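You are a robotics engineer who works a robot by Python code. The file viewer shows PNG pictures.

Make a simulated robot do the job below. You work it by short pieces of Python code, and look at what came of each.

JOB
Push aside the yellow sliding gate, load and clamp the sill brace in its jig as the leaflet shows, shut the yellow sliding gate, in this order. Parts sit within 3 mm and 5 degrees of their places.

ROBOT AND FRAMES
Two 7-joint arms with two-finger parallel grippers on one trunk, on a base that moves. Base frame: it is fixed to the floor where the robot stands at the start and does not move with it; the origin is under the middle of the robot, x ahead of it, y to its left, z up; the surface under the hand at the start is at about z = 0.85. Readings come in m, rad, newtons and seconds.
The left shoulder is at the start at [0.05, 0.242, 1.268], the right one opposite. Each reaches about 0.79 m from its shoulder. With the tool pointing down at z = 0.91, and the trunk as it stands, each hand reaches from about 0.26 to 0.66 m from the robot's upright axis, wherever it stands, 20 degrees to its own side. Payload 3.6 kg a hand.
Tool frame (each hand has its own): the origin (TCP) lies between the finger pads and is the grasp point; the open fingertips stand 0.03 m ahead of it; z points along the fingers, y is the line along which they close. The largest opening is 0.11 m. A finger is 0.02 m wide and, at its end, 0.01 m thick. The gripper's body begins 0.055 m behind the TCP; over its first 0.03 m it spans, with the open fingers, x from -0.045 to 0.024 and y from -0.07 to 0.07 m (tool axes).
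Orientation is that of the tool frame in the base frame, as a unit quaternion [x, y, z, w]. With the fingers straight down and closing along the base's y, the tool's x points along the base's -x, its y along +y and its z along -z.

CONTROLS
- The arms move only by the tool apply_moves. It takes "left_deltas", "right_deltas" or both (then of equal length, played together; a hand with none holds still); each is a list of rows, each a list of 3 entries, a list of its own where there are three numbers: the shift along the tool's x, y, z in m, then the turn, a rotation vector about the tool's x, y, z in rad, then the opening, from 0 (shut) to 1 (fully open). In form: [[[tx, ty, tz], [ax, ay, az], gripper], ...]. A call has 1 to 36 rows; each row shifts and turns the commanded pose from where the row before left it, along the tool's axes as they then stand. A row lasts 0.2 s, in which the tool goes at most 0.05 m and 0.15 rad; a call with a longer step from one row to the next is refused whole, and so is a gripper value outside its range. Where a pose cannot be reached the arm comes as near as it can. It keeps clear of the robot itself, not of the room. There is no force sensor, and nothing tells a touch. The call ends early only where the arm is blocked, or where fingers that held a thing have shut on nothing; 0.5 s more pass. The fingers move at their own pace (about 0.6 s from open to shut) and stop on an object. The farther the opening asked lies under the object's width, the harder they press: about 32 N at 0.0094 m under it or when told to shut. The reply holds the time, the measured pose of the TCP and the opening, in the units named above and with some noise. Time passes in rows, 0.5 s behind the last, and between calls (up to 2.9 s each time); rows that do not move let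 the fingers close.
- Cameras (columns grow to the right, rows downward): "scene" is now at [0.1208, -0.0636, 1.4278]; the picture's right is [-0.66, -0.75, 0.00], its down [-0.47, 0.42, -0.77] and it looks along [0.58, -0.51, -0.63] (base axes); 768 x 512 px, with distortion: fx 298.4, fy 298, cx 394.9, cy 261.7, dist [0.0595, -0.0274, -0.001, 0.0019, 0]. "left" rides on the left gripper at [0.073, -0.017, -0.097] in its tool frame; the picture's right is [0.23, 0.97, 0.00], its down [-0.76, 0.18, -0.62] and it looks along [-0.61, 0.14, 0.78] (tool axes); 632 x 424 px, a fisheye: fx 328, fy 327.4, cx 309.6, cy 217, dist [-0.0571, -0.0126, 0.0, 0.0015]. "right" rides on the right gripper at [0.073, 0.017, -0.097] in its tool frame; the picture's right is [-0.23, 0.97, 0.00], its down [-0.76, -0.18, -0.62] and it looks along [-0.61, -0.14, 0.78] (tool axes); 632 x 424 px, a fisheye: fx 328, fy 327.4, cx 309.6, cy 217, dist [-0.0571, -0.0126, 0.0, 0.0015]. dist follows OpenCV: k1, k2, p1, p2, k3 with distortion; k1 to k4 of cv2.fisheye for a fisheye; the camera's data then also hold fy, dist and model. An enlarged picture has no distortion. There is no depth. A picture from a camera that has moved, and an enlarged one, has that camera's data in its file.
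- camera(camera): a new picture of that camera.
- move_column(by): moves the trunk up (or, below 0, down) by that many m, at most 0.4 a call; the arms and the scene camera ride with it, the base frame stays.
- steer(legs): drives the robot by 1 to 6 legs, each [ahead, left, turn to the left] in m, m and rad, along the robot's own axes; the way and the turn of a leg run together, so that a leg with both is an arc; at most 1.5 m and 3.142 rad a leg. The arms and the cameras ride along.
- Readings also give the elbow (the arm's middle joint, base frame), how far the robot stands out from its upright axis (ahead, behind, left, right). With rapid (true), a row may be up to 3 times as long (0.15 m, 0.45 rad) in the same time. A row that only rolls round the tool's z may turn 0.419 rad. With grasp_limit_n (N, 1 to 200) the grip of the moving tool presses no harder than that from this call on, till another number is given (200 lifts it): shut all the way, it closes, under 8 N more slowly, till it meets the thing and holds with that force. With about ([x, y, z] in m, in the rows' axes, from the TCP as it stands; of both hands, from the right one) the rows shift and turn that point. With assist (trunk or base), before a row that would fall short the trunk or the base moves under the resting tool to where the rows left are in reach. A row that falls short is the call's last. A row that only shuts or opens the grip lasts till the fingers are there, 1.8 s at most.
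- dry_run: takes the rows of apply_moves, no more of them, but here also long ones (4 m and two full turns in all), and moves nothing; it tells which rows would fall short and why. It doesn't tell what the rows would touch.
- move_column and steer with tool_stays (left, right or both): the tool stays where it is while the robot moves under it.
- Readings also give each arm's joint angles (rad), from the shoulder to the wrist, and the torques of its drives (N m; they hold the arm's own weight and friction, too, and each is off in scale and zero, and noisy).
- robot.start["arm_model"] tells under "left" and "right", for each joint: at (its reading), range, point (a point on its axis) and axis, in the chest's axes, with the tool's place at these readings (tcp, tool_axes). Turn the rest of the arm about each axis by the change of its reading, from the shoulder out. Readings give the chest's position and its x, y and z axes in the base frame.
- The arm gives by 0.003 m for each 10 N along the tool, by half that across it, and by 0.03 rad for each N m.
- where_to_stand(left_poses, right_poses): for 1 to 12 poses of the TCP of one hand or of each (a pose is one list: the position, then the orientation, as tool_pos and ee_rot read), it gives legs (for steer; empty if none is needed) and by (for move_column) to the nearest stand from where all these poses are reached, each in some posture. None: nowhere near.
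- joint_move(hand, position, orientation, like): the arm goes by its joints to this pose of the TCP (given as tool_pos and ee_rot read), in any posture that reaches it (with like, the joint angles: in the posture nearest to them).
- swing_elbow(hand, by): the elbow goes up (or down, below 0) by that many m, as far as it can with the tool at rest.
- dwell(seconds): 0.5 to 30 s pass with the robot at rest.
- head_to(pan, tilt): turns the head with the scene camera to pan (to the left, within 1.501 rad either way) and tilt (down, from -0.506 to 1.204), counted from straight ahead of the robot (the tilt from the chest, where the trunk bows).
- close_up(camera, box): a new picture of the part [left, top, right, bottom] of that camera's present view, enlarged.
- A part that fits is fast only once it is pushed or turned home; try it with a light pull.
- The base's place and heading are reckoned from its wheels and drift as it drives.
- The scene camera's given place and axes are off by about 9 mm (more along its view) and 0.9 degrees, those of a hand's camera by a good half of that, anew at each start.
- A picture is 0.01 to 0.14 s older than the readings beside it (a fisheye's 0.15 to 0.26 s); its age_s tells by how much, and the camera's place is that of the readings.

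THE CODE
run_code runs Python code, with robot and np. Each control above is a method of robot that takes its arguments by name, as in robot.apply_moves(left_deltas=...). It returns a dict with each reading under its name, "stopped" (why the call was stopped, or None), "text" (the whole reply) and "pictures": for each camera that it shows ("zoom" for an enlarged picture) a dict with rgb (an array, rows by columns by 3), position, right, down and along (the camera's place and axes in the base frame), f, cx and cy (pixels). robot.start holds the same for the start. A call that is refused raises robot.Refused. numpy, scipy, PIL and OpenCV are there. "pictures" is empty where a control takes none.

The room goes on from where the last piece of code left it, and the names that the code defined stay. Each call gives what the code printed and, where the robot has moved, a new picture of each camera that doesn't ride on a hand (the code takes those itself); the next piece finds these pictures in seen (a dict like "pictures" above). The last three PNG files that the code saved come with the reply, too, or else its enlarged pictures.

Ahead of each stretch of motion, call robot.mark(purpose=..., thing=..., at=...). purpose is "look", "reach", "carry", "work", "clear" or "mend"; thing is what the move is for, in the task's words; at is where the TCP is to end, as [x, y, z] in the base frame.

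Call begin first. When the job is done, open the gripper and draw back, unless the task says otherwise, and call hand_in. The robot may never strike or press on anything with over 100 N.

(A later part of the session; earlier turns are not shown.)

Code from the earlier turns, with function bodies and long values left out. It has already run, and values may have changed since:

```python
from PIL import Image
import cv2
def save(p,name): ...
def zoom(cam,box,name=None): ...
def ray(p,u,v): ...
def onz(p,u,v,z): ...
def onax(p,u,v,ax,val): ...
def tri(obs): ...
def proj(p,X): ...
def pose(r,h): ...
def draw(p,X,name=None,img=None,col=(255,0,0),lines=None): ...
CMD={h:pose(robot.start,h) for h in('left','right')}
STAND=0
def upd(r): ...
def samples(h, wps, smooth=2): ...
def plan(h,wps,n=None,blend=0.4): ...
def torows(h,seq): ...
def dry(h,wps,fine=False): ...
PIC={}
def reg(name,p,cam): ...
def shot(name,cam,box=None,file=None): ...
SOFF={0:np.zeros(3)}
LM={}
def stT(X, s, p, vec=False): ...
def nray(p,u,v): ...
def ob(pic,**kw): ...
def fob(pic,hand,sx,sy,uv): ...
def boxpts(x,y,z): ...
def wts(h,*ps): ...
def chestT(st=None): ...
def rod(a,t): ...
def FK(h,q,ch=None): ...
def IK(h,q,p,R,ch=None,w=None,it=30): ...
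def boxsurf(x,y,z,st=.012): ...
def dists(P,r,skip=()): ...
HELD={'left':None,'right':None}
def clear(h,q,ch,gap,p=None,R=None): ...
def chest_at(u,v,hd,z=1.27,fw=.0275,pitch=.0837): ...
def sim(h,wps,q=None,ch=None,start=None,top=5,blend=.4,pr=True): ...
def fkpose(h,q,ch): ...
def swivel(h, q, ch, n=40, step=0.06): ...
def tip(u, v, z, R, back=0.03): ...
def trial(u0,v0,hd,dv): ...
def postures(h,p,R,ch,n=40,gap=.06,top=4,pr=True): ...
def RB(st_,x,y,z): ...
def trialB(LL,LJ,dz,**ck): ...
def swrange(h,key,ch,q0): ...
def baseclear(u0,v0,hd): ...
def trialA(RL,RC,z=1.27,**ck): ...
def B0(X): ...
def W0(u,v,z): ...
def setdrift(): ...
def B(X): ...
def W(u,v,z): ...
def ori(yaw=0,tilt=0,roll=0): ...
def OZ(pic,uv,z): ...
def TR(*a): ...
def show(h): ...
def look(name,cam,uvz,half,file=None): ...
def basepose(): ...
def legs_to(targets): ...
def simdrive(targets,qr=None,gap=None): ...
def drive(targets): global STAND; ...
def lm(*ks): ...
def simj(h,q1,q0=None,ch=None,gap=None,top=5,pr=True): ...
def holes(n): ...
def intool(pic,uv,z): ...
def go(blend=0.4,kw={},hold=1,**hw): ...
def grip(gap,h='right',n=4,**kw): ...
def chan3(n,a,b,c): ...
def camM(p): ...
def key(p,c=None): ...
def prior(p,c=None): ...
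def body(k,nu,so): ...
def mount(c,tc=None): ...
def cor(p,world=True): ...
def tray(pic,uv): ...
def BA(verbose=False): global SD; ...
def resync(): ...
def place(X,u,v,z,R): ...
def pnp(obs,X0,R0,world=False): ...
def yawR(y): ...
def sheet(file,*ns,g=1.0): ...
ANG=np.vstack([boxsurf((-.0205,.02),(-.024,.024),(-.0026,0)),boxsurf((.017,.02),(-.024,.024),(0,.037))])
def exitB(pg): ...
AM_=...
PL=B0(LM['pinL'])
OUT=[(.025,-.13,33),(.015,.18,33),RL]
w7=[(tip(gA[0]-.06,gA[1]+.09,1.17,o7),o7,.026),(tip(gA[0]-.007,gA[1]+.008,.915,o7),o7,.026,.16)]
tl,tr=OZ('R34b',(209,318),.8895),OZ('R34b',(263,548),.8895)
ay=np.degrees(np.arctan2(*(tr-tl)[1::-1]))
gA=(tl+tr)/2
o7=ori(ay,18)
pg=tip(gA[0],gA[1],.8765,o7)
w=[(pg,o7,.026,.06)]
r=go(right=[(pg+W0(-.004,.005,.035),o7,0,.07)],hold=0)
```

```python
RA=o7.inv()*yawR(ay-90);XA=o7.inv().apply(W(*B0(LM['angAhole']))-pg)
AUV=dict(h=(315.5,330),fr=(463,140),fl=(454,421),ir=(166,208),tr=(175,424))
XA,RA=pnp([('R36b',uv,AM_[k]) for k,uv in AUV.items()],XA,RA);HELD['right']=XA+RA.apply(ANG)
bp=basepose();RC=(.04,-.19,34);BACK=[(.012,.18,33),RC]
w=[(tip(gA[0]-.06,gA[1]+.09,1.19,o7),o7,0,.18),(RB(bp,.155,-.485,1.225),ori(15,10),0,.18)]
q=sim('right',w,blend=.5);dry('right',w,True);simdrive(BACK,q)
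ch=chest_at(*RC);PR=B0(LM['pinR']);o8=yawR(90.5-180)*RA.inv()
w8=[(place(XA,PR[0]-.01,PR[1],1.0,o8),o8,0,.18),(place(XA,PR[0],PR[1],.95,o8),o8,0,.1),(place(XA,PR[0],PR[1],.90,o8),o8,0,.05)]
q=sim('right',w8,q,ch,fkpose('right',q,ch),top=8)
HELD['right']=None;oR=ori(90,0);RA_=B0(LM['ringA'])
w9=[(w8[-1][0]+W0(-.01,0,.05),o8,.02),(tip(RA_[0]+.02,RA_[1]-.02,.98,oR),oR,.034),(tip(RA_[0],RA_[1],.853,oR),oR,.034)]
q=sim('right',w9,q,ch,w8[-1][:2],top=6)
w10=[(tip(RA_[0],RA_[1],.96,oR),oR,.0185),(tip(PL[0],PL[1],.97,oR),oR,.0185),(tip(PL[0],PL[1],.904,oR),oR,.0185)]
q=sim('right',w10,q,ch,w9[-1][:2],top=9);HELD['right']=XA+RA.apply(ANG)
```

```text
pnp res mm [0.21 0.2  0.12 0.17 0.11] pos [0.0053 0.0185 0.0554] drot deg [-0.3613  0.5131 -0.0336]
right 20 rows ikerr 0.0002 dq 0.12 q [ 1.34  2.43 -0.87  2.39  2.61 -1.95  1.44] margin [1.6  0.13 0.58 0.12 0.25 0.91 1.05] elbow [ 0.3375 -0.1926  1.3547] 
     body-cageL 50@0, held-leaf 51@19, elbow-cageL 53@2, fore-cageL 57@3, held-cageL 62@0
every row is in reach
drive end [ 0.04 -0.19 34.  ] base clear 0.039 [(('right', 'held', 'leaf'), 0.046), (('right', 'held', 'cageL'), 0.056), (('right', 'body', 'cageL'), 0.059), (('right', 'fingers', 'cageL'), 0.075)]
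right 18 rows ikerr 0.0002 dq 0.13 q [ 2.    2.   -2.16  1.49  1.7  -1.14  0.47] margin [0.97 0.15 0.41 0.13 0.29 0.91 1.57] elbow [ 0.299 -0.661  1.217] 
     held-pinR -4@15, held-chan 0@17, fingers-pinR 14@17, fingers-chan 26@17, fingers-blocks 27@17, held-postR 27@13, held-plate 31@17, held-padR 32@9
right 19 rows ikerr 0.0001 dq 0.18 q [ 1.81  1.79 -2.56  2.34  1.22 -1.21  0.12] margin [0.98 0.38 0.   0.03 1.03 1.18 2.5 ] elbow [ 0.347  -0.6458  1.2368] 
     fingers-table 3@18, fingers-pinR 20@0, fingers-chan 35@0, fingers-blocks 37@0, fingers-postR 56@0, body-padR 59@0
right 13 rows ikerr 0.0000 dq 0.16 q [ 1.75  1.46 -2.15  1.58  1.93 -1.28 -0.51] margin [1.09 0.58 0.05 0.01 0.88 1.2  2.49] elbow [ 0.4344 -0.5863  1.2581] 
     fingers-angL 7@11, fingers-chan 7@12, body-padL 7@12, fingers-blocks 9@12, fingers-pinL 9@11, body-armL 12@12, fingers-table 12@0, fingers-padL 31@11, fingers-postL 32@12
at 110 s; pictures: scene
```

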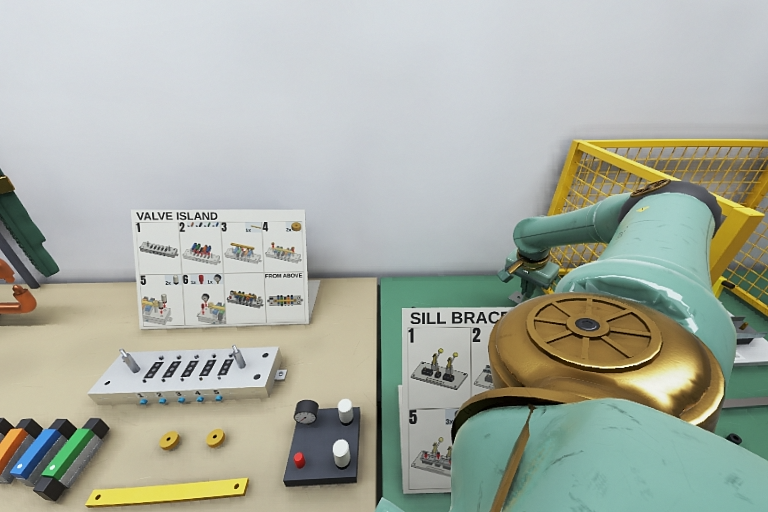

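```python
RC=(.02,-.185,33);BACK=[(.012,.18,33),RC]
r=go(right=w,blend=.5,hold=0)
if not r['stopped']:
    simdrive(BACK);r=drive(BACK);setdrift()
    shot('R37','right',file='a.png');look('S37','scene',(.66,-.53,.90),95,'b.png');shot('R37b','right',[270,50,430,210],'c.png')
```

```text
right uvz [0.5231 0.0553 1.2248] tip [0.5282 0.0565 1.1953] err mm [-1.6  2.  -0.2] rot err [-0.0055 -0.0032  0.0021] gap 0.0022 elbow [ 0.3408 -0.1935  1.3508] 
  q [1.356, 2.421, -0.853, 2.398, 2.623, -1.981, 1.473] tau [-3.41, 2.7, 4.65, -3.27, -0.1, 0.16, 0.02] chest [0.0526 0.2158 1.2693] t 114.3
drive end [ 0.02  -0.185 33.   ] base clear 0.039 [(('right', 'held', 'leaf'), 0.047), (('right', 'held', 'cageL'), 0.067), (('right', 'body', 'cageL'), 0.069), (('right', 'fingers', 'leaf'), 0.078)]
stopped None base [ 0.0251 -0.1816 33.3096] stand 5
right uvz [ 0.4145 -0.5042  1.2249] tip [ 0.4196 -0.5052  1.1954] err mm [0. 0. 0.] rot err [0. 0. 0.] gap 0.0022 elbow [ 0.1486 -0.6584  1.3512] 
  q [1.354, 2.419, -0.857, 2.396, 2.621, -1.979, 1.473] tau [-3.49, 2.83, 4.79, -2.95, -0.24, 0.04, 0.11] chest [ 0.0472 -0.1674  1.2689] t 119.2
at 119 s; pictures: scene, a.png, b.png, c.png
```

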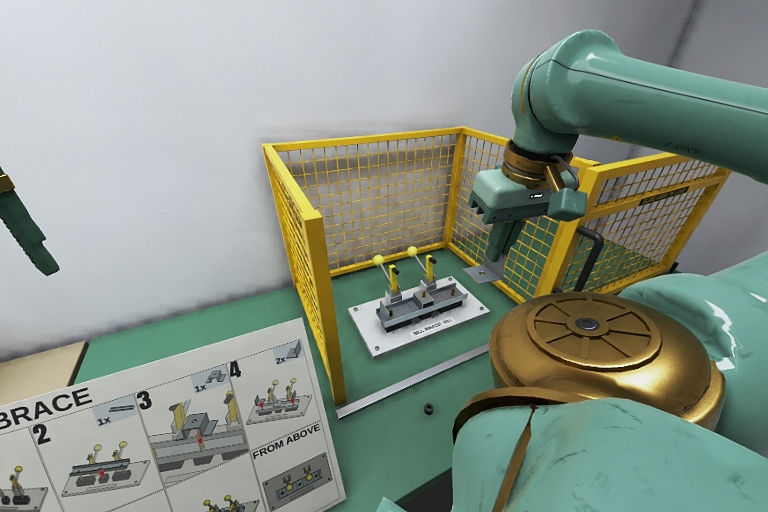

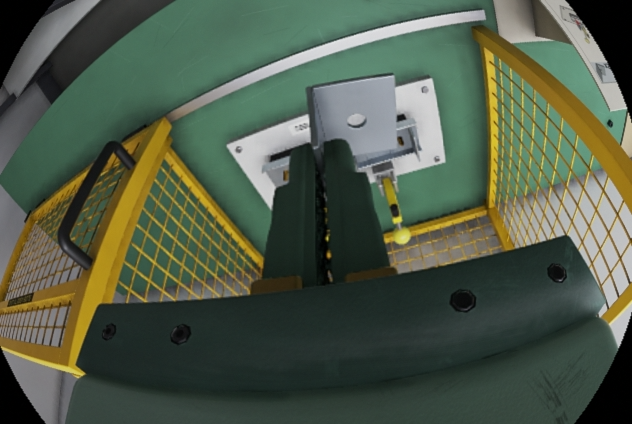

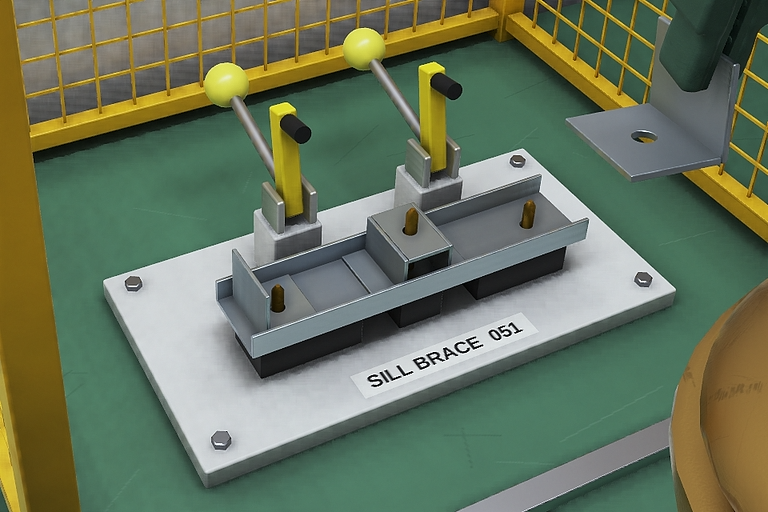

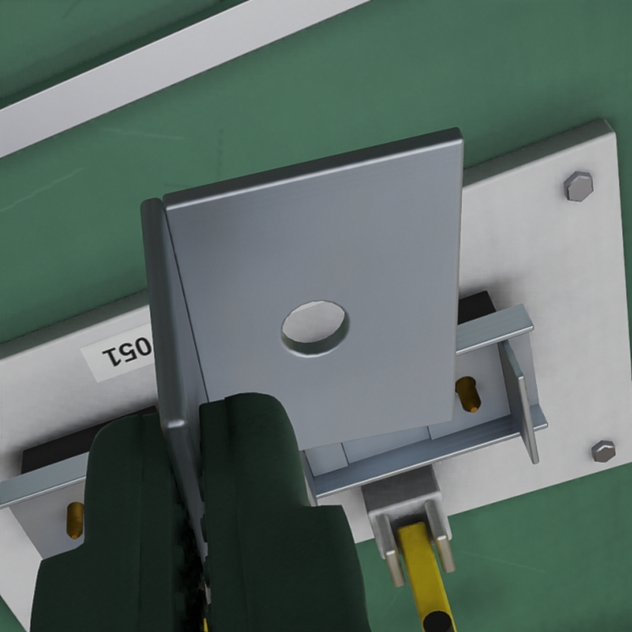

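```python
ob('S37',boltBL=(133.5,282),boltFL=(221,438.5),boltFR=(645,277),boltBR=(519,159.5),pinL=(278,285),pinM=(414,208),pinR=(531,200.5),ballL=(226,84),ballR=(364,49),labL=(367,399),labR=(539,332))
ob('R37b',boltFL=(580,188),boltBL=(604,454),pinL=(473,409),pinR=(74,535),labR=(82,346))
BA();print(SOFF[STAND],basepose());resync()
XA,RA=pnp([('R37b',uv,AM_[k]) for k,uv in dict(h=(315.5,328.5),fr=(463,140),fl=(454,420),ir=(166,208),tr=(175,424)).items()],XA,RA)
PR=B0(LM['pinR']);o8=yawR(90.5-180)*RA.inv()
w8=[(place(XA,PR[0]-.015,PR[1],1.0,o8),o8,0,.18),(place(XA,PR[0],PR[1],.95,o8),o8,0,.1),(place(XA,PR[0],PR[1],.9265,o8),o8,0,.05)]
q=sim('right',w8,top=6)
if np.abs(SOFF[STAND]).max()<.015:
    r=go(right=w8,hold=2);shot('R38','right',file='a.png');shot('R38b','right',[270,50,430,210]);look('R38m','right',B0(LM['pinM']),60);sheet('b.png','R38b','R38m');look('S38','scene',(.65,-.58,.92),64,'c.png')
```

```text
rms 0.65 [(('R11b', -1, 1), 2.9, 0.8), (('S17', 'bMFL'), 2.5, 1.7), (('S17', 'bMFR'), 2.2, 1.5), (('R17w', 'pinR'), 1.9, 1.2), (('S6a', 'angAtl'), 1.8, 1.4)]
[-0.0007 -0.0028  0.0013] [ 0.0249 -0.1826 33.4103]
true-cmd mm [-0.3 -0.7 -0.2] rot [-0.0014 -0.     -0.0002] tip [ 0.4197 -0.5063  1.1952]
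pnp res mm [0.17 0.17 0.12 0.12 0.1 ] pos [0.0053 0.0185 0.0557] drot deg [-0.0965  0.1974 -0.0114]
right 16 rows ikerr 0.0001 dq 0.13 q [ 1.97  1.94 -2.08  1.44  1.77 -1.2   0.46] margin [1.   0.16 0.49 0.13 0.28 0.89 1.54] elbow [ 0.2936 -0.6544  1.2272] 
     held-pinR 5@15, held-chan 27@15, held-postR 27@14, fingers-pinR 34@15, held-padR 35@10, held-armR 42@13
right uvz [ 0.6373 -0.6539  0.9797] tip [ 0.647  -0.654   0.9513] err mm [ 1.  -1.6 -1.4] rot err [ 0.0022  0.0003 -0.0039] gap 0.0022 elbow [ 0.2952 -0.6586  1.2301] 
  q [1.937, 1.936, -2.061, 1.435, 1.778, -1.189, 0.456] tau [2.23, -5.44, 6.77, 0.26, -0.08, 0.32, 0.05] chest [ 0.0478 -0.1692  1.2691] t 123.3
at 123 s; pictures: scene, a.png, b.png, c.png
```

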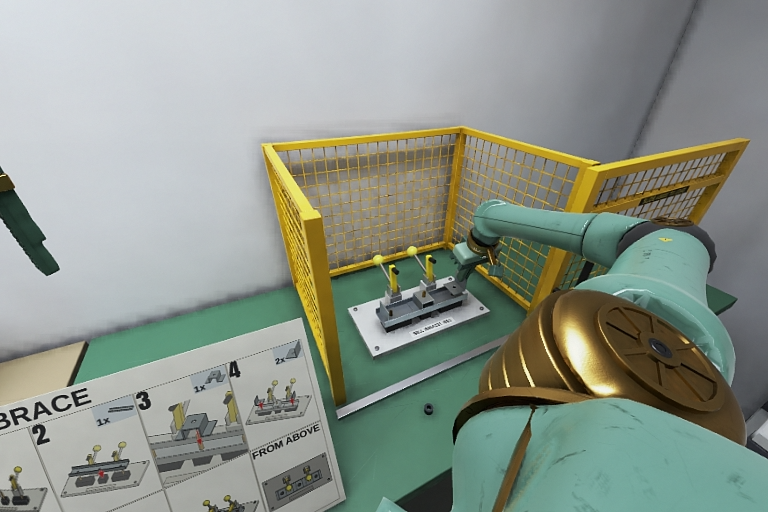

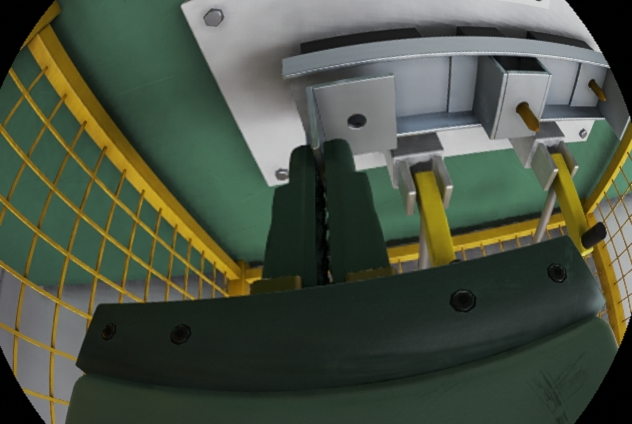

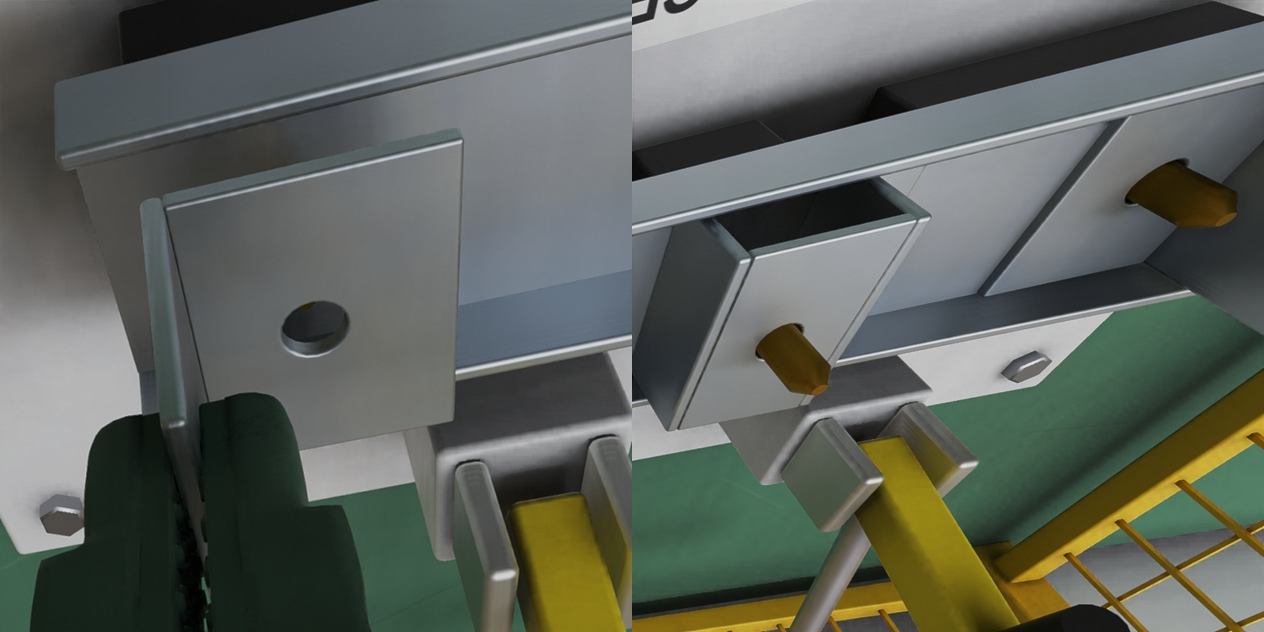

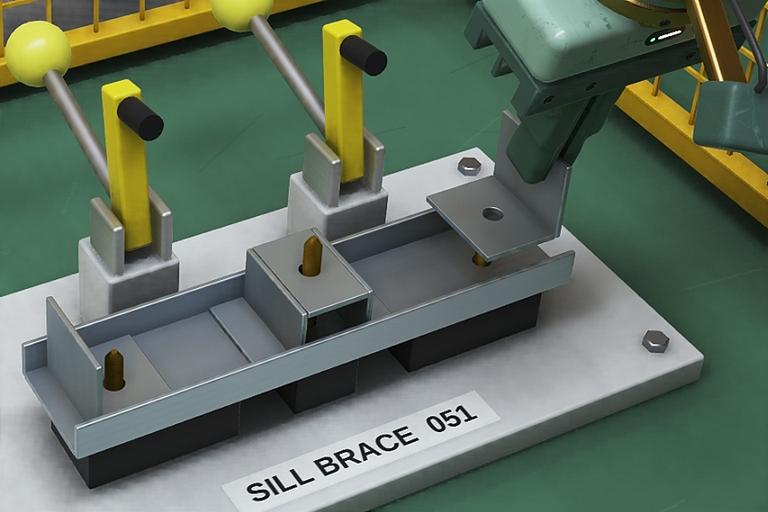

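```python
ob('R38b',boltBR=(62,523),a38=(315.5,328.5));ob('R38m',pinM=(188,389),pinL=(593,220),boltBL=(397,370));ob('R38',boltFR=(212.5,18))
ob('S38',a38=(493,213.5),boltBR=(470.5,163),boltFR=(657,338.5),pinL=(113,351),pinM=(315,237),labR=(500,418),ballL=(38,53))
BA();resync();P,R=CMD['right'];d=(B(P+R.apply(XA))-B0(LM['pinR']))*1000;print('hole-pin',np.round(d,2),np.round(B0(LM['a38']-LM['pinR'])*1000,2),B0((R*RA).apply([1,0,0])),B0((R*RA).apply([0,0,1])))
print('channel',[OZ('R38b',uv,.9115) for uv in[(62,161),(625,22)]],[OZ('R38b',uv,.8975) for uv in[(140,373),(628,270)]])
PR=B0(LM['pinR']);o8=yawR(90.5-180)*RA.inv()
if np.hypot(*d[:2])<3:
    r=go(right=[(place(XA,PR[0],PR[1],.923,o8),o8,0,.008),(place(XA,PR[0],PR[1],.916,o8),o8,0,.015)],hold=1)
    shot('R39b','right',[270,50,430,210]);look('R39m','right',B0(LM['pinM']),60);sheet('b.png','R39b','R39m');look('S39','scene',(.65,-.58,.92),64,'c.png')
```

```text
rms 0.65 [(('R11b', -1, 1), 2.9, 0.8), (('S17', 'bMFL'), 2.5, 1.7), (('S17', 'bMFR'), 2.2, 1.5), (('R17w', 'pinR'), 1.9, 1.3), (('S17', 'bRFL'), 1.9, 1.3)]
true-cmd mm [ 0.3 -0.5 -1.3] rot [ 0.0036  0.0007 -0.004 ] tip [ 0.6457 -0.6521  0.9514]
hole-pin [-0.24  0.6   5.92] [-2.59  0.58  8.66] [ 0.0034 -1.     -0.0036] [ 0.0007 -0.0036  1.    ]
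channel [array([ 0.624 , -0.6635,  0.9115]), array([ 0.623 , -0.591 ,  0.9115])] [array([ 0.6755, -0.6634,  0.8975]), array([ 0.6747, -0.5785,  0.8975])]
right uvz [ 0.6371 -0.6539  0.9727] tip [ 0.6467 -0.6539  0.9443] err mm [ 0.8 -1.5  2.1] rot err [0.0026 0.0004 0.006 ] gap 0.0022 elbow [ 0.294  -0.6533  1.2281] 
  q [1.941, 1.925, -2.094, 1.417, 1.784, -1.152, 0.426] tau [1.45, -5.41, 6.75, 0.19, -0.24, 0.24, 0.09] chest [ 0.0474 -0.168   1.2692] t 124.8
at 125 s; pictures: scene, b.png, c.png
```

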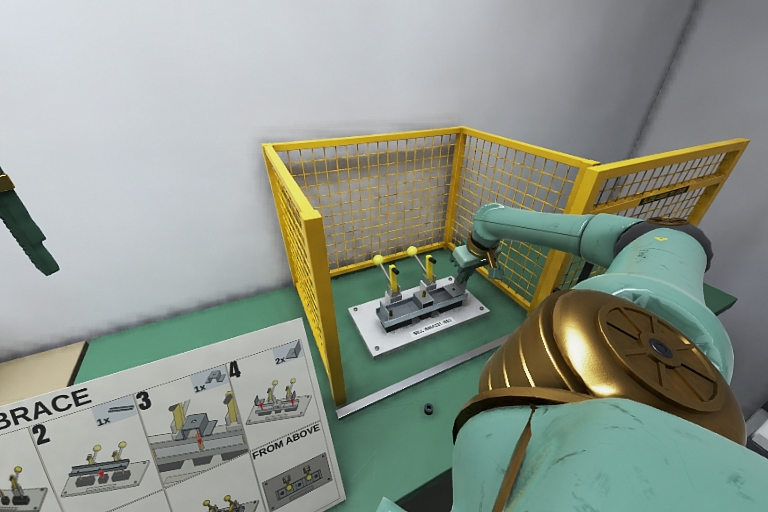

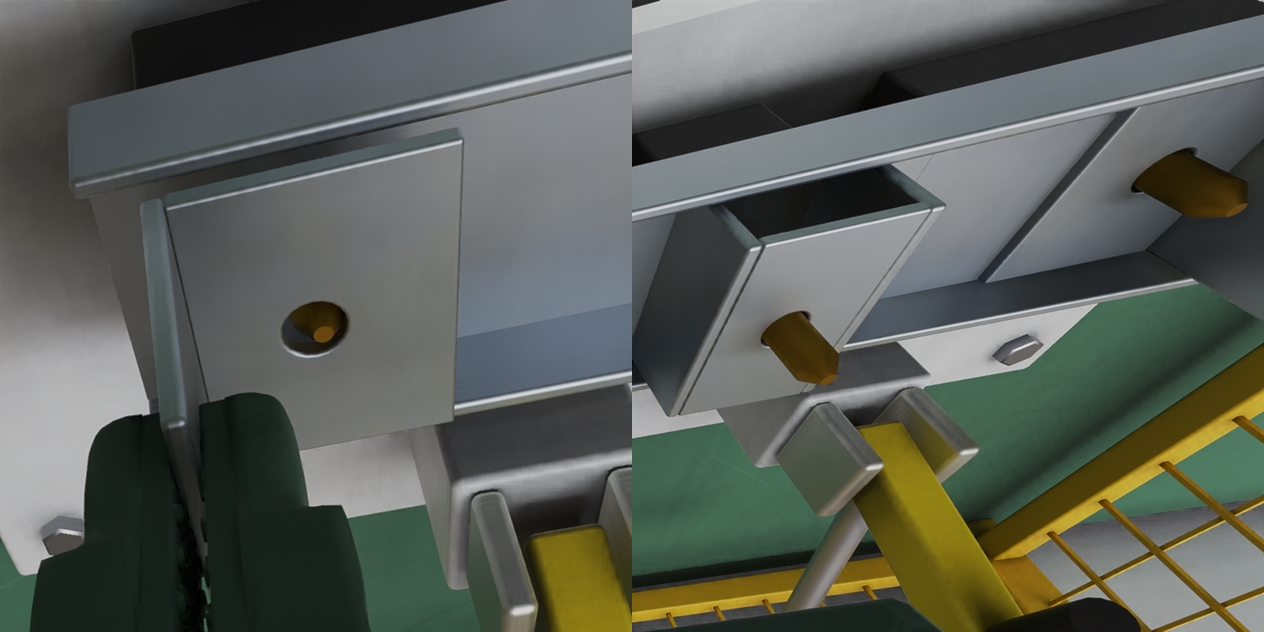

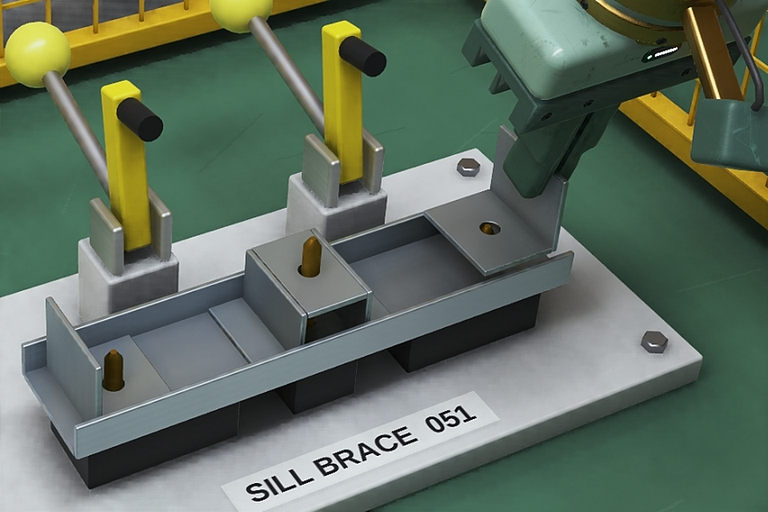

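```python
def crop(n,u,v,h,s,g=1.0):
    im=np.clip(PIC[n]['rgb'][v-h:v+h,u-h:u+h]*float(g),0,255).astype(np.uint8);return cv2.resize(im,None,fx=s,fy=s,interpolation=cv2.INTER_CUBIC)
Image.fromarray(np.hstack([crop('S39',490,228,30,10,1.5),crop('R39b',316,328,60,5,1.5)])).save('a.png')
ob('R39b',pinR=(323,334),a39=(315.5,328.5),a39fr=(463,140),a39fl=(454,420));ob('R39m',pinM=(196,380),pinL=(606,209),boltBL=(390,353))
ob('S39',a39=(490,228.5),a39fr=(485,273),a39fl=(424,213),boltBR=(470,164),boltFR=(655.5,339),pinL=(113,351),pinM=(315,237),labR=(499,418),pinR=(485,225.5))
BA();resync();P,R=CMD['right'];print('hole-pin',np.round((B(P+R.apply(XA))-B0(LM['pinR']))*1000,2),np.round(B0(LM['a39']-LM['pinR'])*1000,2),B0((R*RA).apply([1,0,0])));lm('a39','a39fr','a39fl','pinR');print(SD['lm']['a39'])
for n in 'AB': print(np.linalg.norm(LM['ang%sfl'%n]-LM['ang%sfr'%n]),np.linalg.norm(LM['ang%sfl'%n]/2+LM['ang%sfr'%n]/2-LM['ang%shole'%n]))
print([OZ('R34b',uv,.8526) for uv in[(328.5,277.5),(441,109),(446,365),(204,166)]])
```

```text
rms 0.66 [(('R11b', -1, 1), 3.0, 0.8), (('S17', 'bMFL'), 2.5, 1.7), (('S17', 'bMFR'), 2.2, 1.5), (('R17w', 'pinR'), 1.9, 1.3), (('S17', 'bRFL'), 1.9, 1.3)]
true-cmd mm [ 0.4 -1.4  1.7] rot [0.0022 0.0013 0.005 ] tip [ 0.6461 -0.6537  0.9439]
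hole-pin [-0.04 -1.08 -1.61] [-0.6  -0.96 -1.03] [ 0.0128 -0.9999 -0.0023]
a39 [ 0.6485 -0.6352  0.9183]
a39fr [ 0.6247 -0.6155  0.9175]
a39fl [ 0.6723 -0.6149  0.9179]
pinR [ 0.6491 -0.6342  0.9193]
[0.0012 0.0008 0.0013]
0.04752573542351386 0.01941940930808289
0.047734974356458154 0.019757177639104208
[array([ 0.7936, -0.1621,  0.8526]), array([ 0.7932, -0.1312,  0.8526]), array([ 0.8239, -0.1678,  0.8526]), array([ 0.7654, -0.1544,  0.8526])]
at 125 s; pictures: a.png
```

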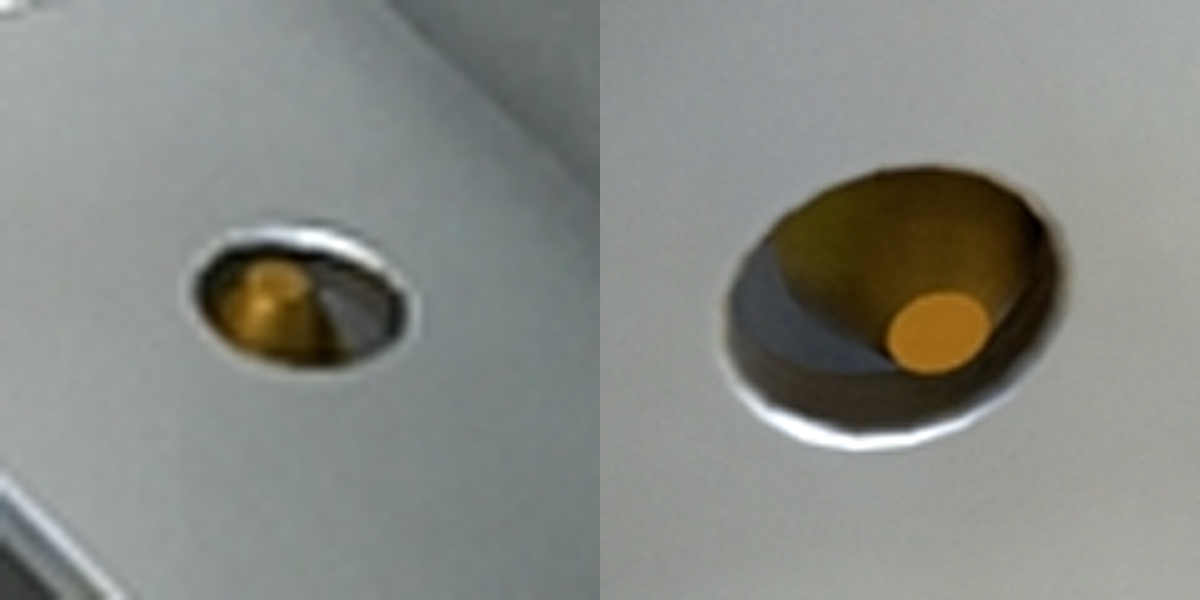

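```python
P,R=CMD['right']
r=go(right=[(P+W0(.0005,.0009,-.003),R,0,.008),(P+W0(.0005,.0009,-.0178),R,0,.018)],hold=1)
shot('R40b','right',[270,50,430,210]);look('R40m','right',B0(LM['pinM']),60);sheet('b.png','R40b','R40m');look('S40','scene',(.65,-.58,.92),64,'c.png')
```

```text
right uvz [ 0.6411 -0.6531  0.9647] tip [ 0.6512 -0.6533  0.9364] err mm [ 4.1 -0.3 10.2] rot err [-0.0049 -0.0179 -0.0041] gap 0.0023 elbow [ 0.2983 -0.6518  1.2242] 
  q [1.984, 1.92, -2.155, 1.403, 1.749, -1.107, 0.422] tau [-4.34, -1.67, -5.12, 2.5, 1.39, -2.08, -0.04] chest [ 0.0467 -0.166   1.2692] t 126.9
at 127 s; pictures: scene, b.png, c.png
```

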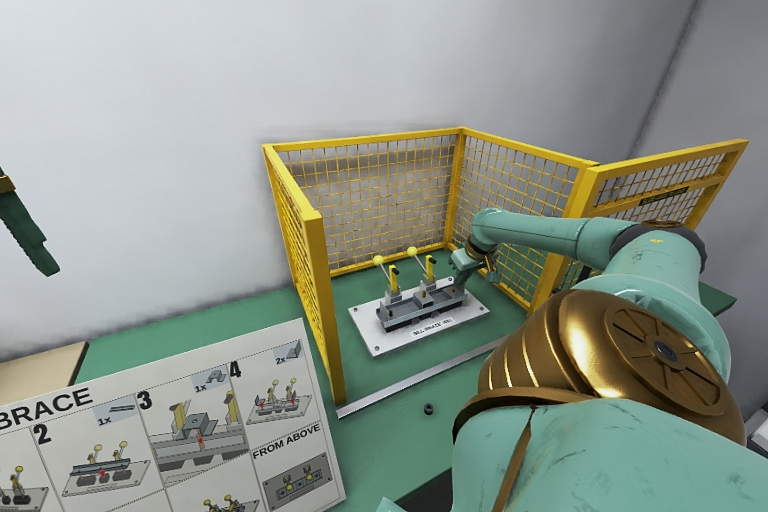

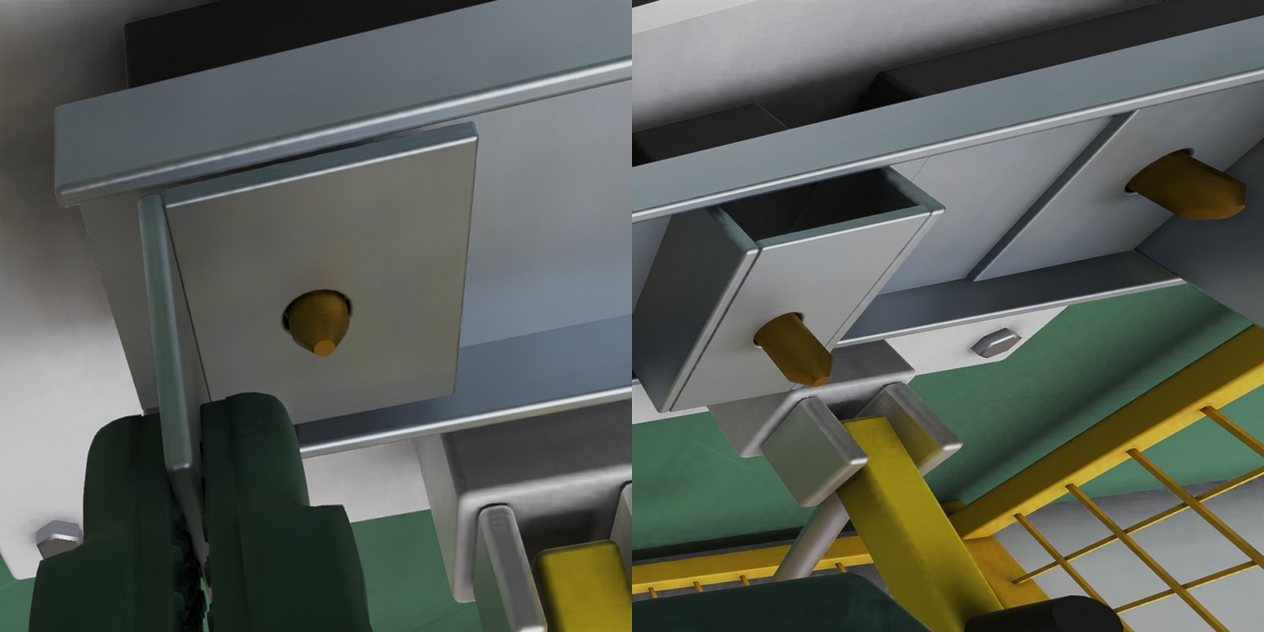

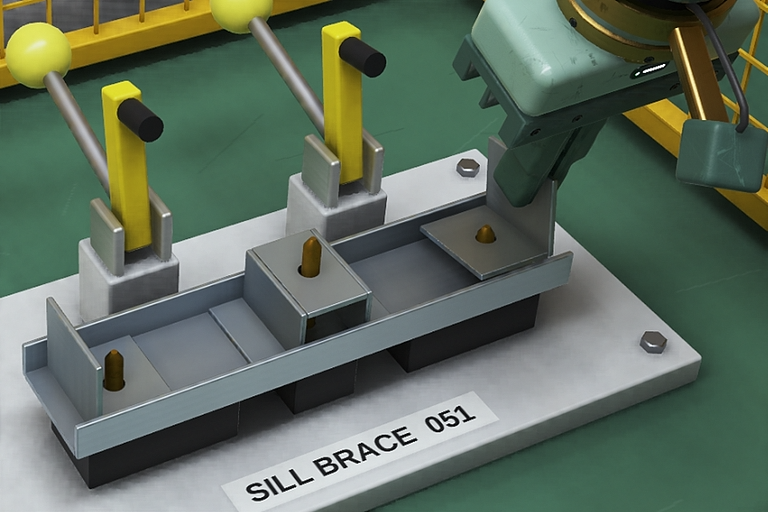

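```python
X40,R40=pnp([('R40b',uv,AM_[k]) for k,uv in dict(h=(317.5,316),fr=(477,137),fl=(454,392),ir=(166,206),tr=(179,470)).items()],XA,RA)
P,R=CMD['right']
robot.mark(purpose='mend',thing='second angle',at=(P+[0,0,.0125]).tolist())
r=go(right=[(P+W0(.003,0,.0125),R,0,.025)],hold=1)
shot('R41b','right',[270,50,430,210]);look('R41m','right',B0(LM['pinM']),60);sheet('b.png','R41b','R41m',g=1.3);look('S41','scene',(.65,-.58,.92),64,'c.png')
```

```text
pnp res mm [0.36 0.29 0.19 0.31 0.21] pos [0.0087 0.0188 0.0524] drot deg [-0.6129  8.8338  0.215 ]
right uvz [ 0.6407 -0.6525  0.9666] tip [ 0.6503 -0.6528  0.9382] err mm [ 0.7  0.3 -0.4] rot err [-0.0071  0.0001 -0.0043] gap 0.0018 elbow [ 0.3033 -0.6515  1.2266] 
  q [1.972, 1.909, -2.136, 1.4, 1.766, -1.136, 0.429] tau [1.02, -5.7, 6.18, 0.08, -0.1, 0.01, 0.08] chest [ 0.0476 -0.1684  1.2703] t 128.3
at 128 s; pictures: scene, b.png, c.png
```

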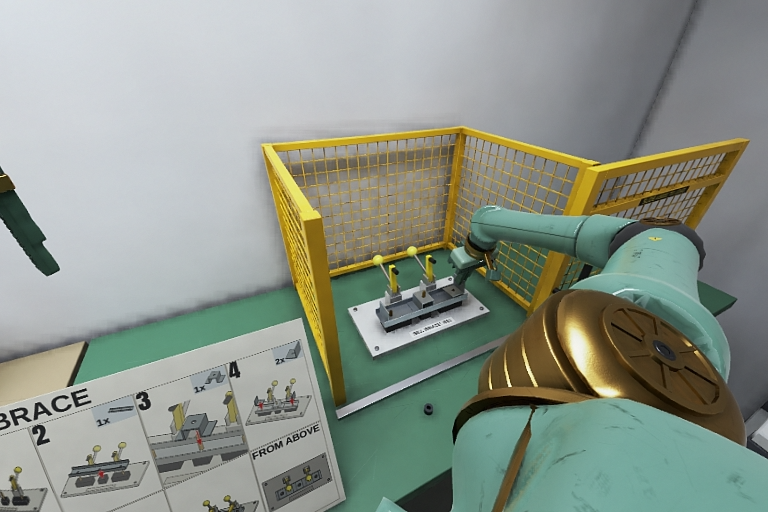

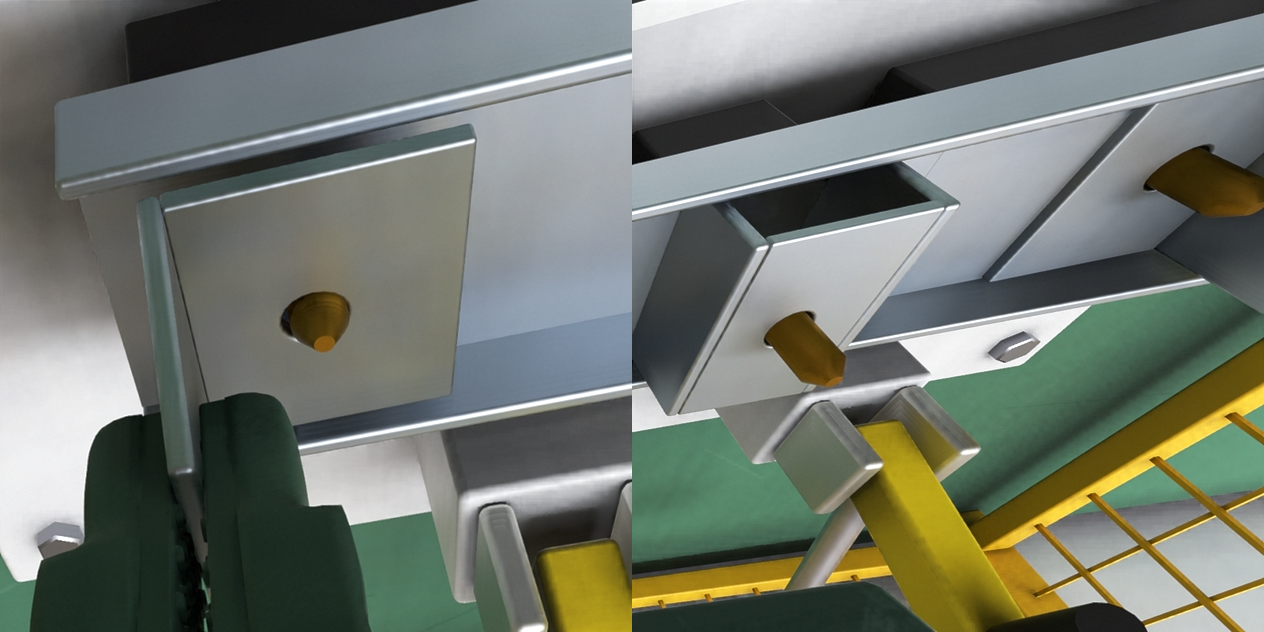

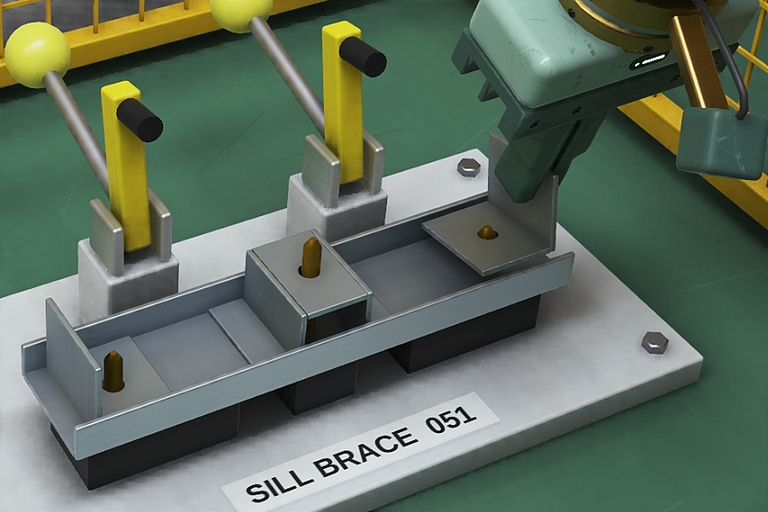

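```python
ob('R41b',pinR=(324,344),a41=(315.5,319),a41fr=(475,139),a41fl=(451,395));ob('R41m',pinM=(202,383),boltBL=(386,350))
ob('S41',a41=(487,234),a41fr=(481,274),a41fl=(423,222),boltBR=(470,164),boltFR=(656.5,339.5),pinL=(113,352),pinM=(315,237),labR=(500,419),pinR=(488.5,226.5))
BA();resync();P,R=CMD['right']
AM_.update(fr=(-.0197,-.0238,0),fl=(-.0197,.0238,0),ir=(.0167,-.0238,0),il=(.0167,.0238,0),tr=(.0181,-.0236,.037),tl=(.0181,.0236,.037))
XA,RA=pnp([('R41b',uv,AM_[k]) for k,uv in dict(h=(315.5,319),fr=(475,139),fl=(451,395),ir=(164,210),tr=(181,473)).items()],X40,R40)
print('hole-pin',np.round((B(P+R.apply(XA))-B0(LM['pinR']))*1000,2),np.round(B0(LM['a41']-LM['pinR'])*1000,2),B0((R*RA).apply([1,0,0])),B0((R*RA).apply([0,0,1])))
print('bottom corners',B(P+R.apply(XA+RA.apply([[-.02,-.024,-.0026],[.0195,-.024,-.0026],[-.02,.024,-.0026],[.0195,.024,-.0026]]))));lm('pinR','a41','a41fr','a41fl')
print('front outer bottom',OZ('R41b',(58,101),.895),OZ('R41b',(495,0),.895))
print('back inner bottom',OZ('R41b',(462,344),.8975),OZ('R41b',(630,313),.8975))
for z in(.910,.9115,.913):
    print(z,'front top outer/inner',OZ('R41b',(200,153),z)[:2],OZ('R41b',(200,168),z)[:2],OZ('R41b',(600,59),z)[:2],OZ('R41b',(600,77),z)[:2],'back top inner/outer',OZ('R41b',(400,426),z)[:2],OZ('R41b',(400,438),z)[:2])
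Image.fromarray(np.hstack([crop('R41b',150,180,100,3,1.4),crop('R41b',460,130,100,3,1.4),crop('R41b',420,410,100,3,1.4)])).save('a.png')
```

```text
rms 0.65 [(('R11b', -1, 1), 2.9, 0.8), (('S17', 'bMFL'), 2.5, 1.7), (('S17', 'bMFR'), 2.2, 1.5), (('R17w', 'pinR'), 1.9, 1.3), (('S17', 'bRFL'), 1.9, 1.3)]
true-cmd mm [ 0.7  0.1 -1. ] rot [-0.007  -0.0004 -0.0031] tip [ 0.6503 -0.653   0.9376]
pnp res mm [0.27 0.16 0.16 0.14 0.12] pos [0.009  0.0185 0.0507] drot deg [ 0.7273 -0.4837 -0.1132]
hole-pin [-0.86 -0.63 -4.44] [ 0.41 -0.5  -5.46] [ 0.0054 -1.      0.0057] [0.1461 0.0065 0.9892]
bottom corners [[ 0.624  -0.6149  0.9157]
 [ 0.6243 -0.6544  0.916 ]
 [ 0.6715 -0.6147  0.9087]
 [ 0.6718 -0.6542  0.909 ]]
pinR [ 0.6491 -0.6342  0.9194]
a41 [ 0.6495 -0.6347  0.9139]
a41fr [ 0.6263 -0.6146  0.9156]
a41fl [ 0.672 -0.615  0.911]
front outer bottom [ 0.6221 -0.6637  0.895 ] [ 0.6222 -0.608   0.895 ]
back inner bottom [ 0.6748 -0.6105  0.8975] [ 0.6749 -0.5842  0.8975]
0.91 front top outer/inner [ 0.6241 -0.6464] [ 0.626  -0.6467] [ 0.6234 -0.5994] [ 0.6256 -0.5991] back top inner/outer [ 0.6778 -0.6227] [ 0.6805 -0.6227]
0.9115 front top outer/inner [ 0.6231 -0.6463] [ 0.6251 -0.6466] [ 0.6224 -0.5999] [ 0.6246 -0.5996] back top inner/outer [ 0.6761 -0.6229] [ 0.6789 -0.623 ]
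0.913 front top outer/inner [ 0.6222 -0.6463] [ 0.6241 -0.6466] [ 0.6215 -0.6005] [ 0.6236 -0.6002] back top inner/outer [ 0.6745 -0.6232] [ 0.6772 -0.6232]
at 128 s; pictures: a.png
```

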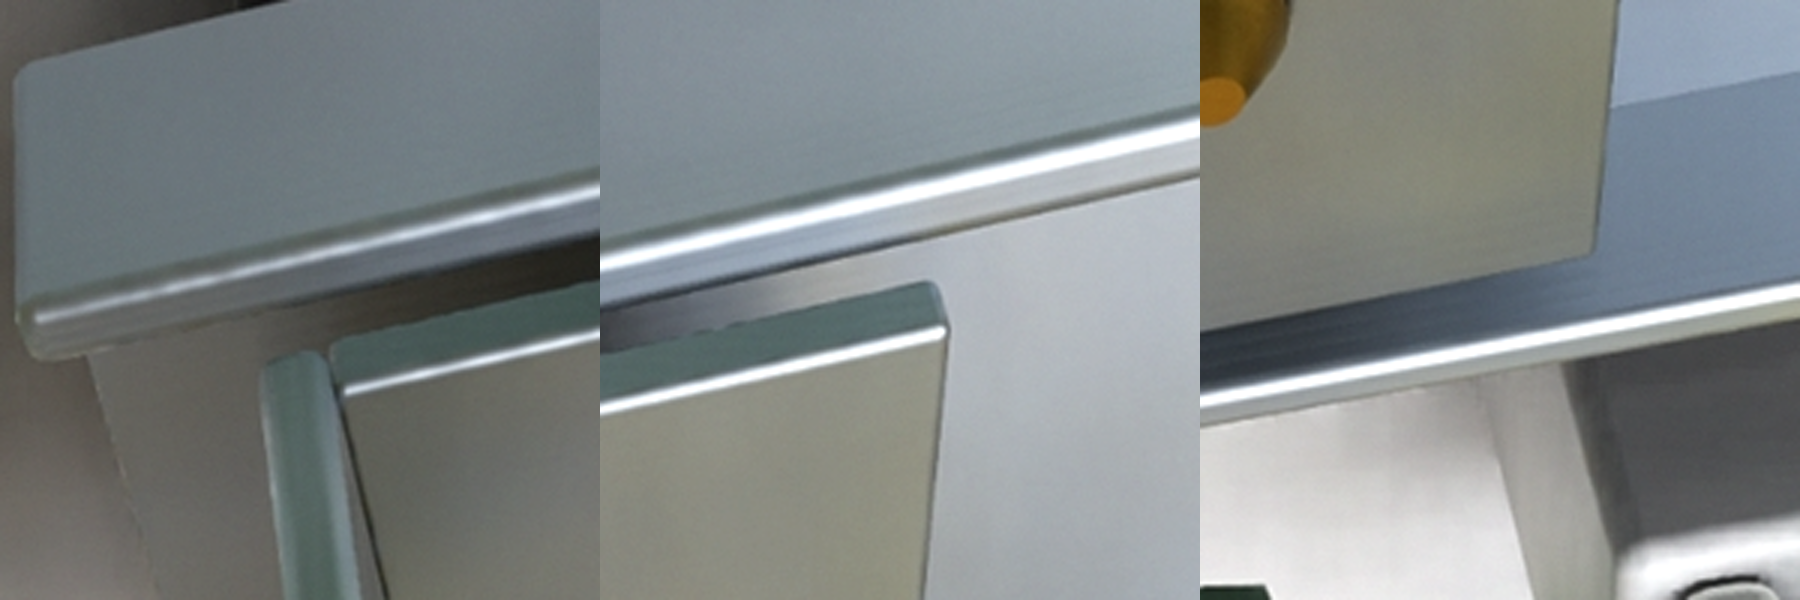

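```python
XA=R.inv().apply(W(*B0(LM['a41']))-P);print(XA)
PR=B0(LM['pinR']);o8=yawR(90.5-180)*RA.inv()
w=[(place(XA,PR[0]+.0006,PR[1],.917,o8),o8,0,.008)];sim('right',w,top=4)
r=go(right=w,hold=1);shot('R42b','right',[270,50,430,210]);look('S42','scene',(.65,-.58,.92),64,'c.png');look('R42m','right',B0(LM['pinM']),60);sheet('b.png','R42b','R42m',g=1.3)
```

```text
[0.0081 0.0187 0.052 ]
right 7 rows ikerr 0.0002 dq 0.03 q [ 1.99  2.03 -2.14  1.52  1.61 -0.98  0.42] margin [0.98 0.54 0.42 0.99 1.1  1.74 2.57] elbow [ 0.2688 -0.6598  1.2158] 
     held-pinR -0@0, held-chan 12@1, fingers-pinR 20@0, held-postR 23@6
right uvz [ 0.6344 -0.6527  0.9672] tip [ 0.6481 -0.6528  0.9405] err mm [ 1.  -0.1  0. ] rot err [ 0.0007 -0.0018  0.0003] gap 0.0018 elbow [ 0.2656 -0.6584  1.2138] 
  q [1.981, 2.032, -2.124, 1.522, 1.618, -0.977, 0.415] tau [0.17, -4.68, 6.64, 0.3, -0.11, 0.17, 0.0] chest [ 0.0479 -0.1683  1.2703] t 130.3
at 130 s; pictures: scene, c.png, b.png
```

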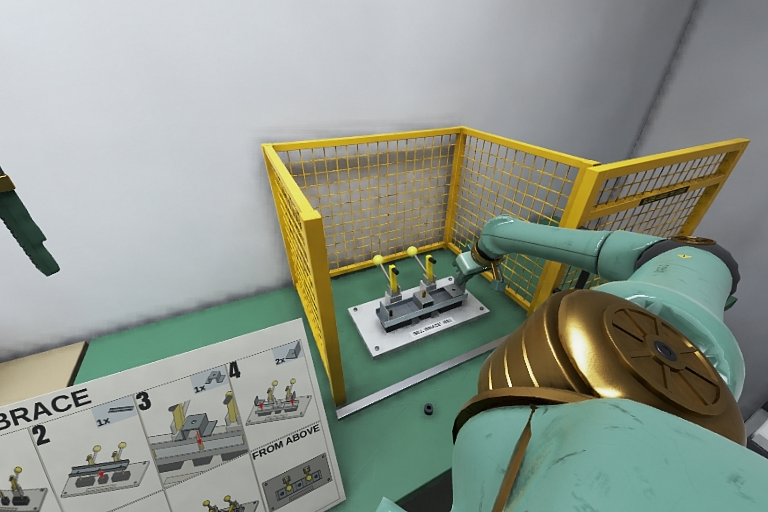

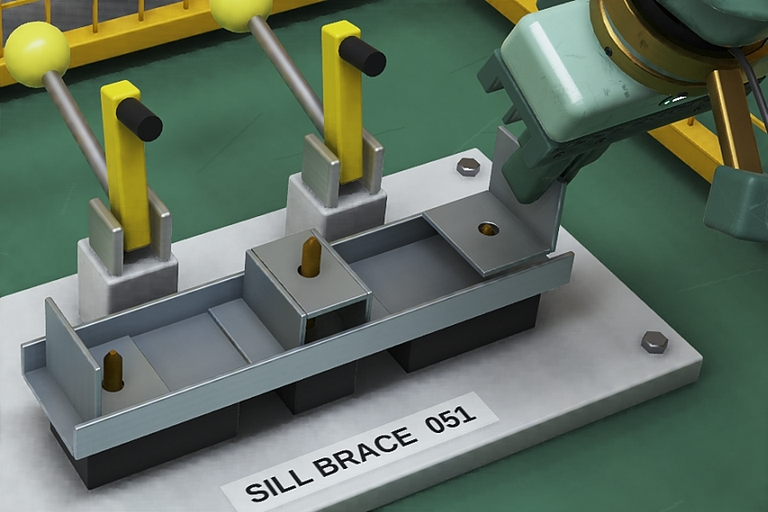

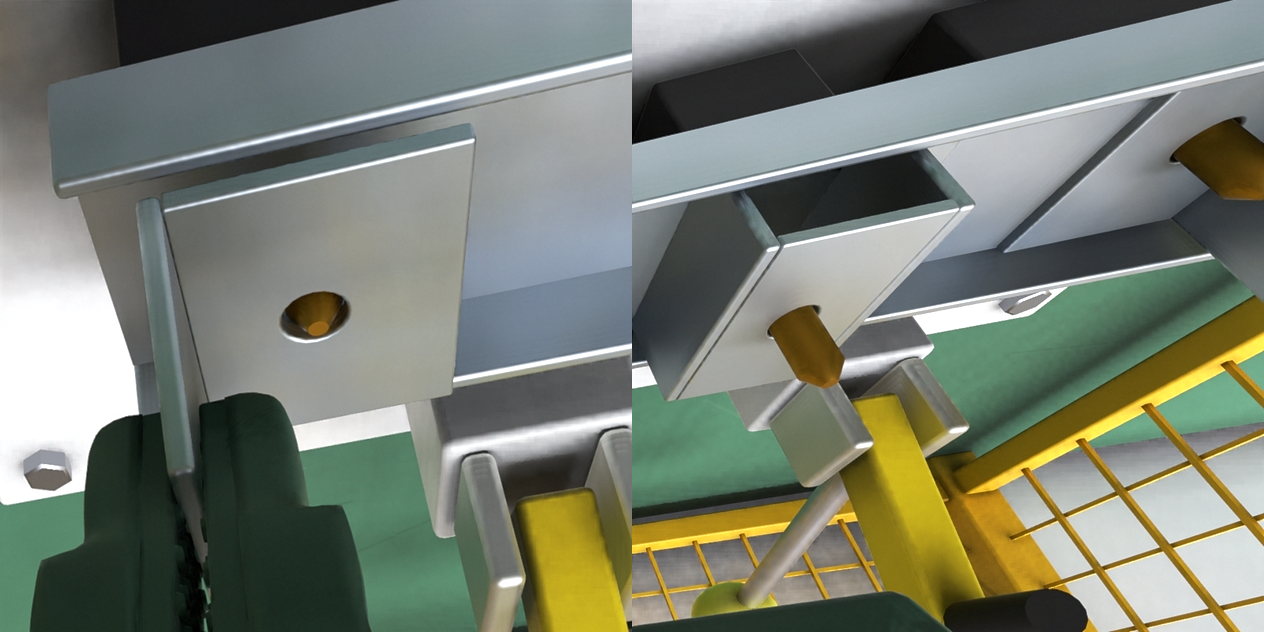

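```python
Image.fromarray(np.hstack([crop('S42',490,228,30,10,1.5),crop('R42b',316,320,60,5,1.5)])).save('a.png')
ob('R42b',pinR=(317.5,329),boltBR=(48,478),a42=(315.5,317.5),a42fr=(475,139),a42fl=(451,395));ob('R42m',pinM=(195,384))
ob('S42',a42=(488.5,229),a42fr=(484,274),a42fl=(423,214),boltBR=(470,164),boltFR=(656,339.5),pinL=(112.5,352),pinM=(315,237),labR=(499.5,419),pinR=(488,226.5))
BA();resync();P,R=CMD['right']
print('hole-pin',np.round((B(P+R.apply(XA))-B0(LM['pinR']))*1000,2),np.round(B0(LM['a42']-LM['pinR'])*1000,2),B0((R*RA).apply([1,0,0])),B0((R*RA).apply([0,0,1])));lm('a42','a42fr','a42fl')
z=B0(LM['a42'])[2];a,b=OZ('R42b',(166,209),z),OZ('R42b',(472,140),z);print('angle edge',a,b,np.degrees(np.arctan2(*(b-a)[1::-1])))
a,b=OZ('R42b',(66,187),.9128),OZ('R42b',(628,57),.9128);print('flange',a,b,np.degrees(np.arctan2(*(b-a)[1::-1])))
```

```text
rms 0.65 [(('R11b', -1, 1), 2.9, 0.8), (('S17', 'bMFL'), 2.5, 1.7), (('S17', 'bMFR'), 2.2, 1.5), (('R17w', 'pinR'), 1.9, 1.2), (('S17', 'bRFL'), 1.9, 1.3)]
true-cmd mm [-0.4 -0.3  0.6] rot [ 0.0009 -0.0018  0.0017] tip [ 0.6466 -0.6529  0.941 ]
hole-pin [ 0.11 -0.1  -1.84] [-0.62 -0.11 -1.44] [ 0.0099 -1.     -0.0008] [-0.0018 -0.0009  1.    ]
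a42 [ 0.6485 -0.6343  0.918 ]
a42fr [ 0.6244 -0.6147  0.9175]
a42fl [ 0.6722 -0.6144  0.9176]
angle edge [ 0.6245 -0.651   0.918 ] [ 0.624  -0.6152  0.918 ] 90.71980206945068
flange [ 0.6228 -0.6626  0.9128] [ 0.622  -0.597   0.9128] 90.69610001361039
at 130 s; pictures: a.png
```

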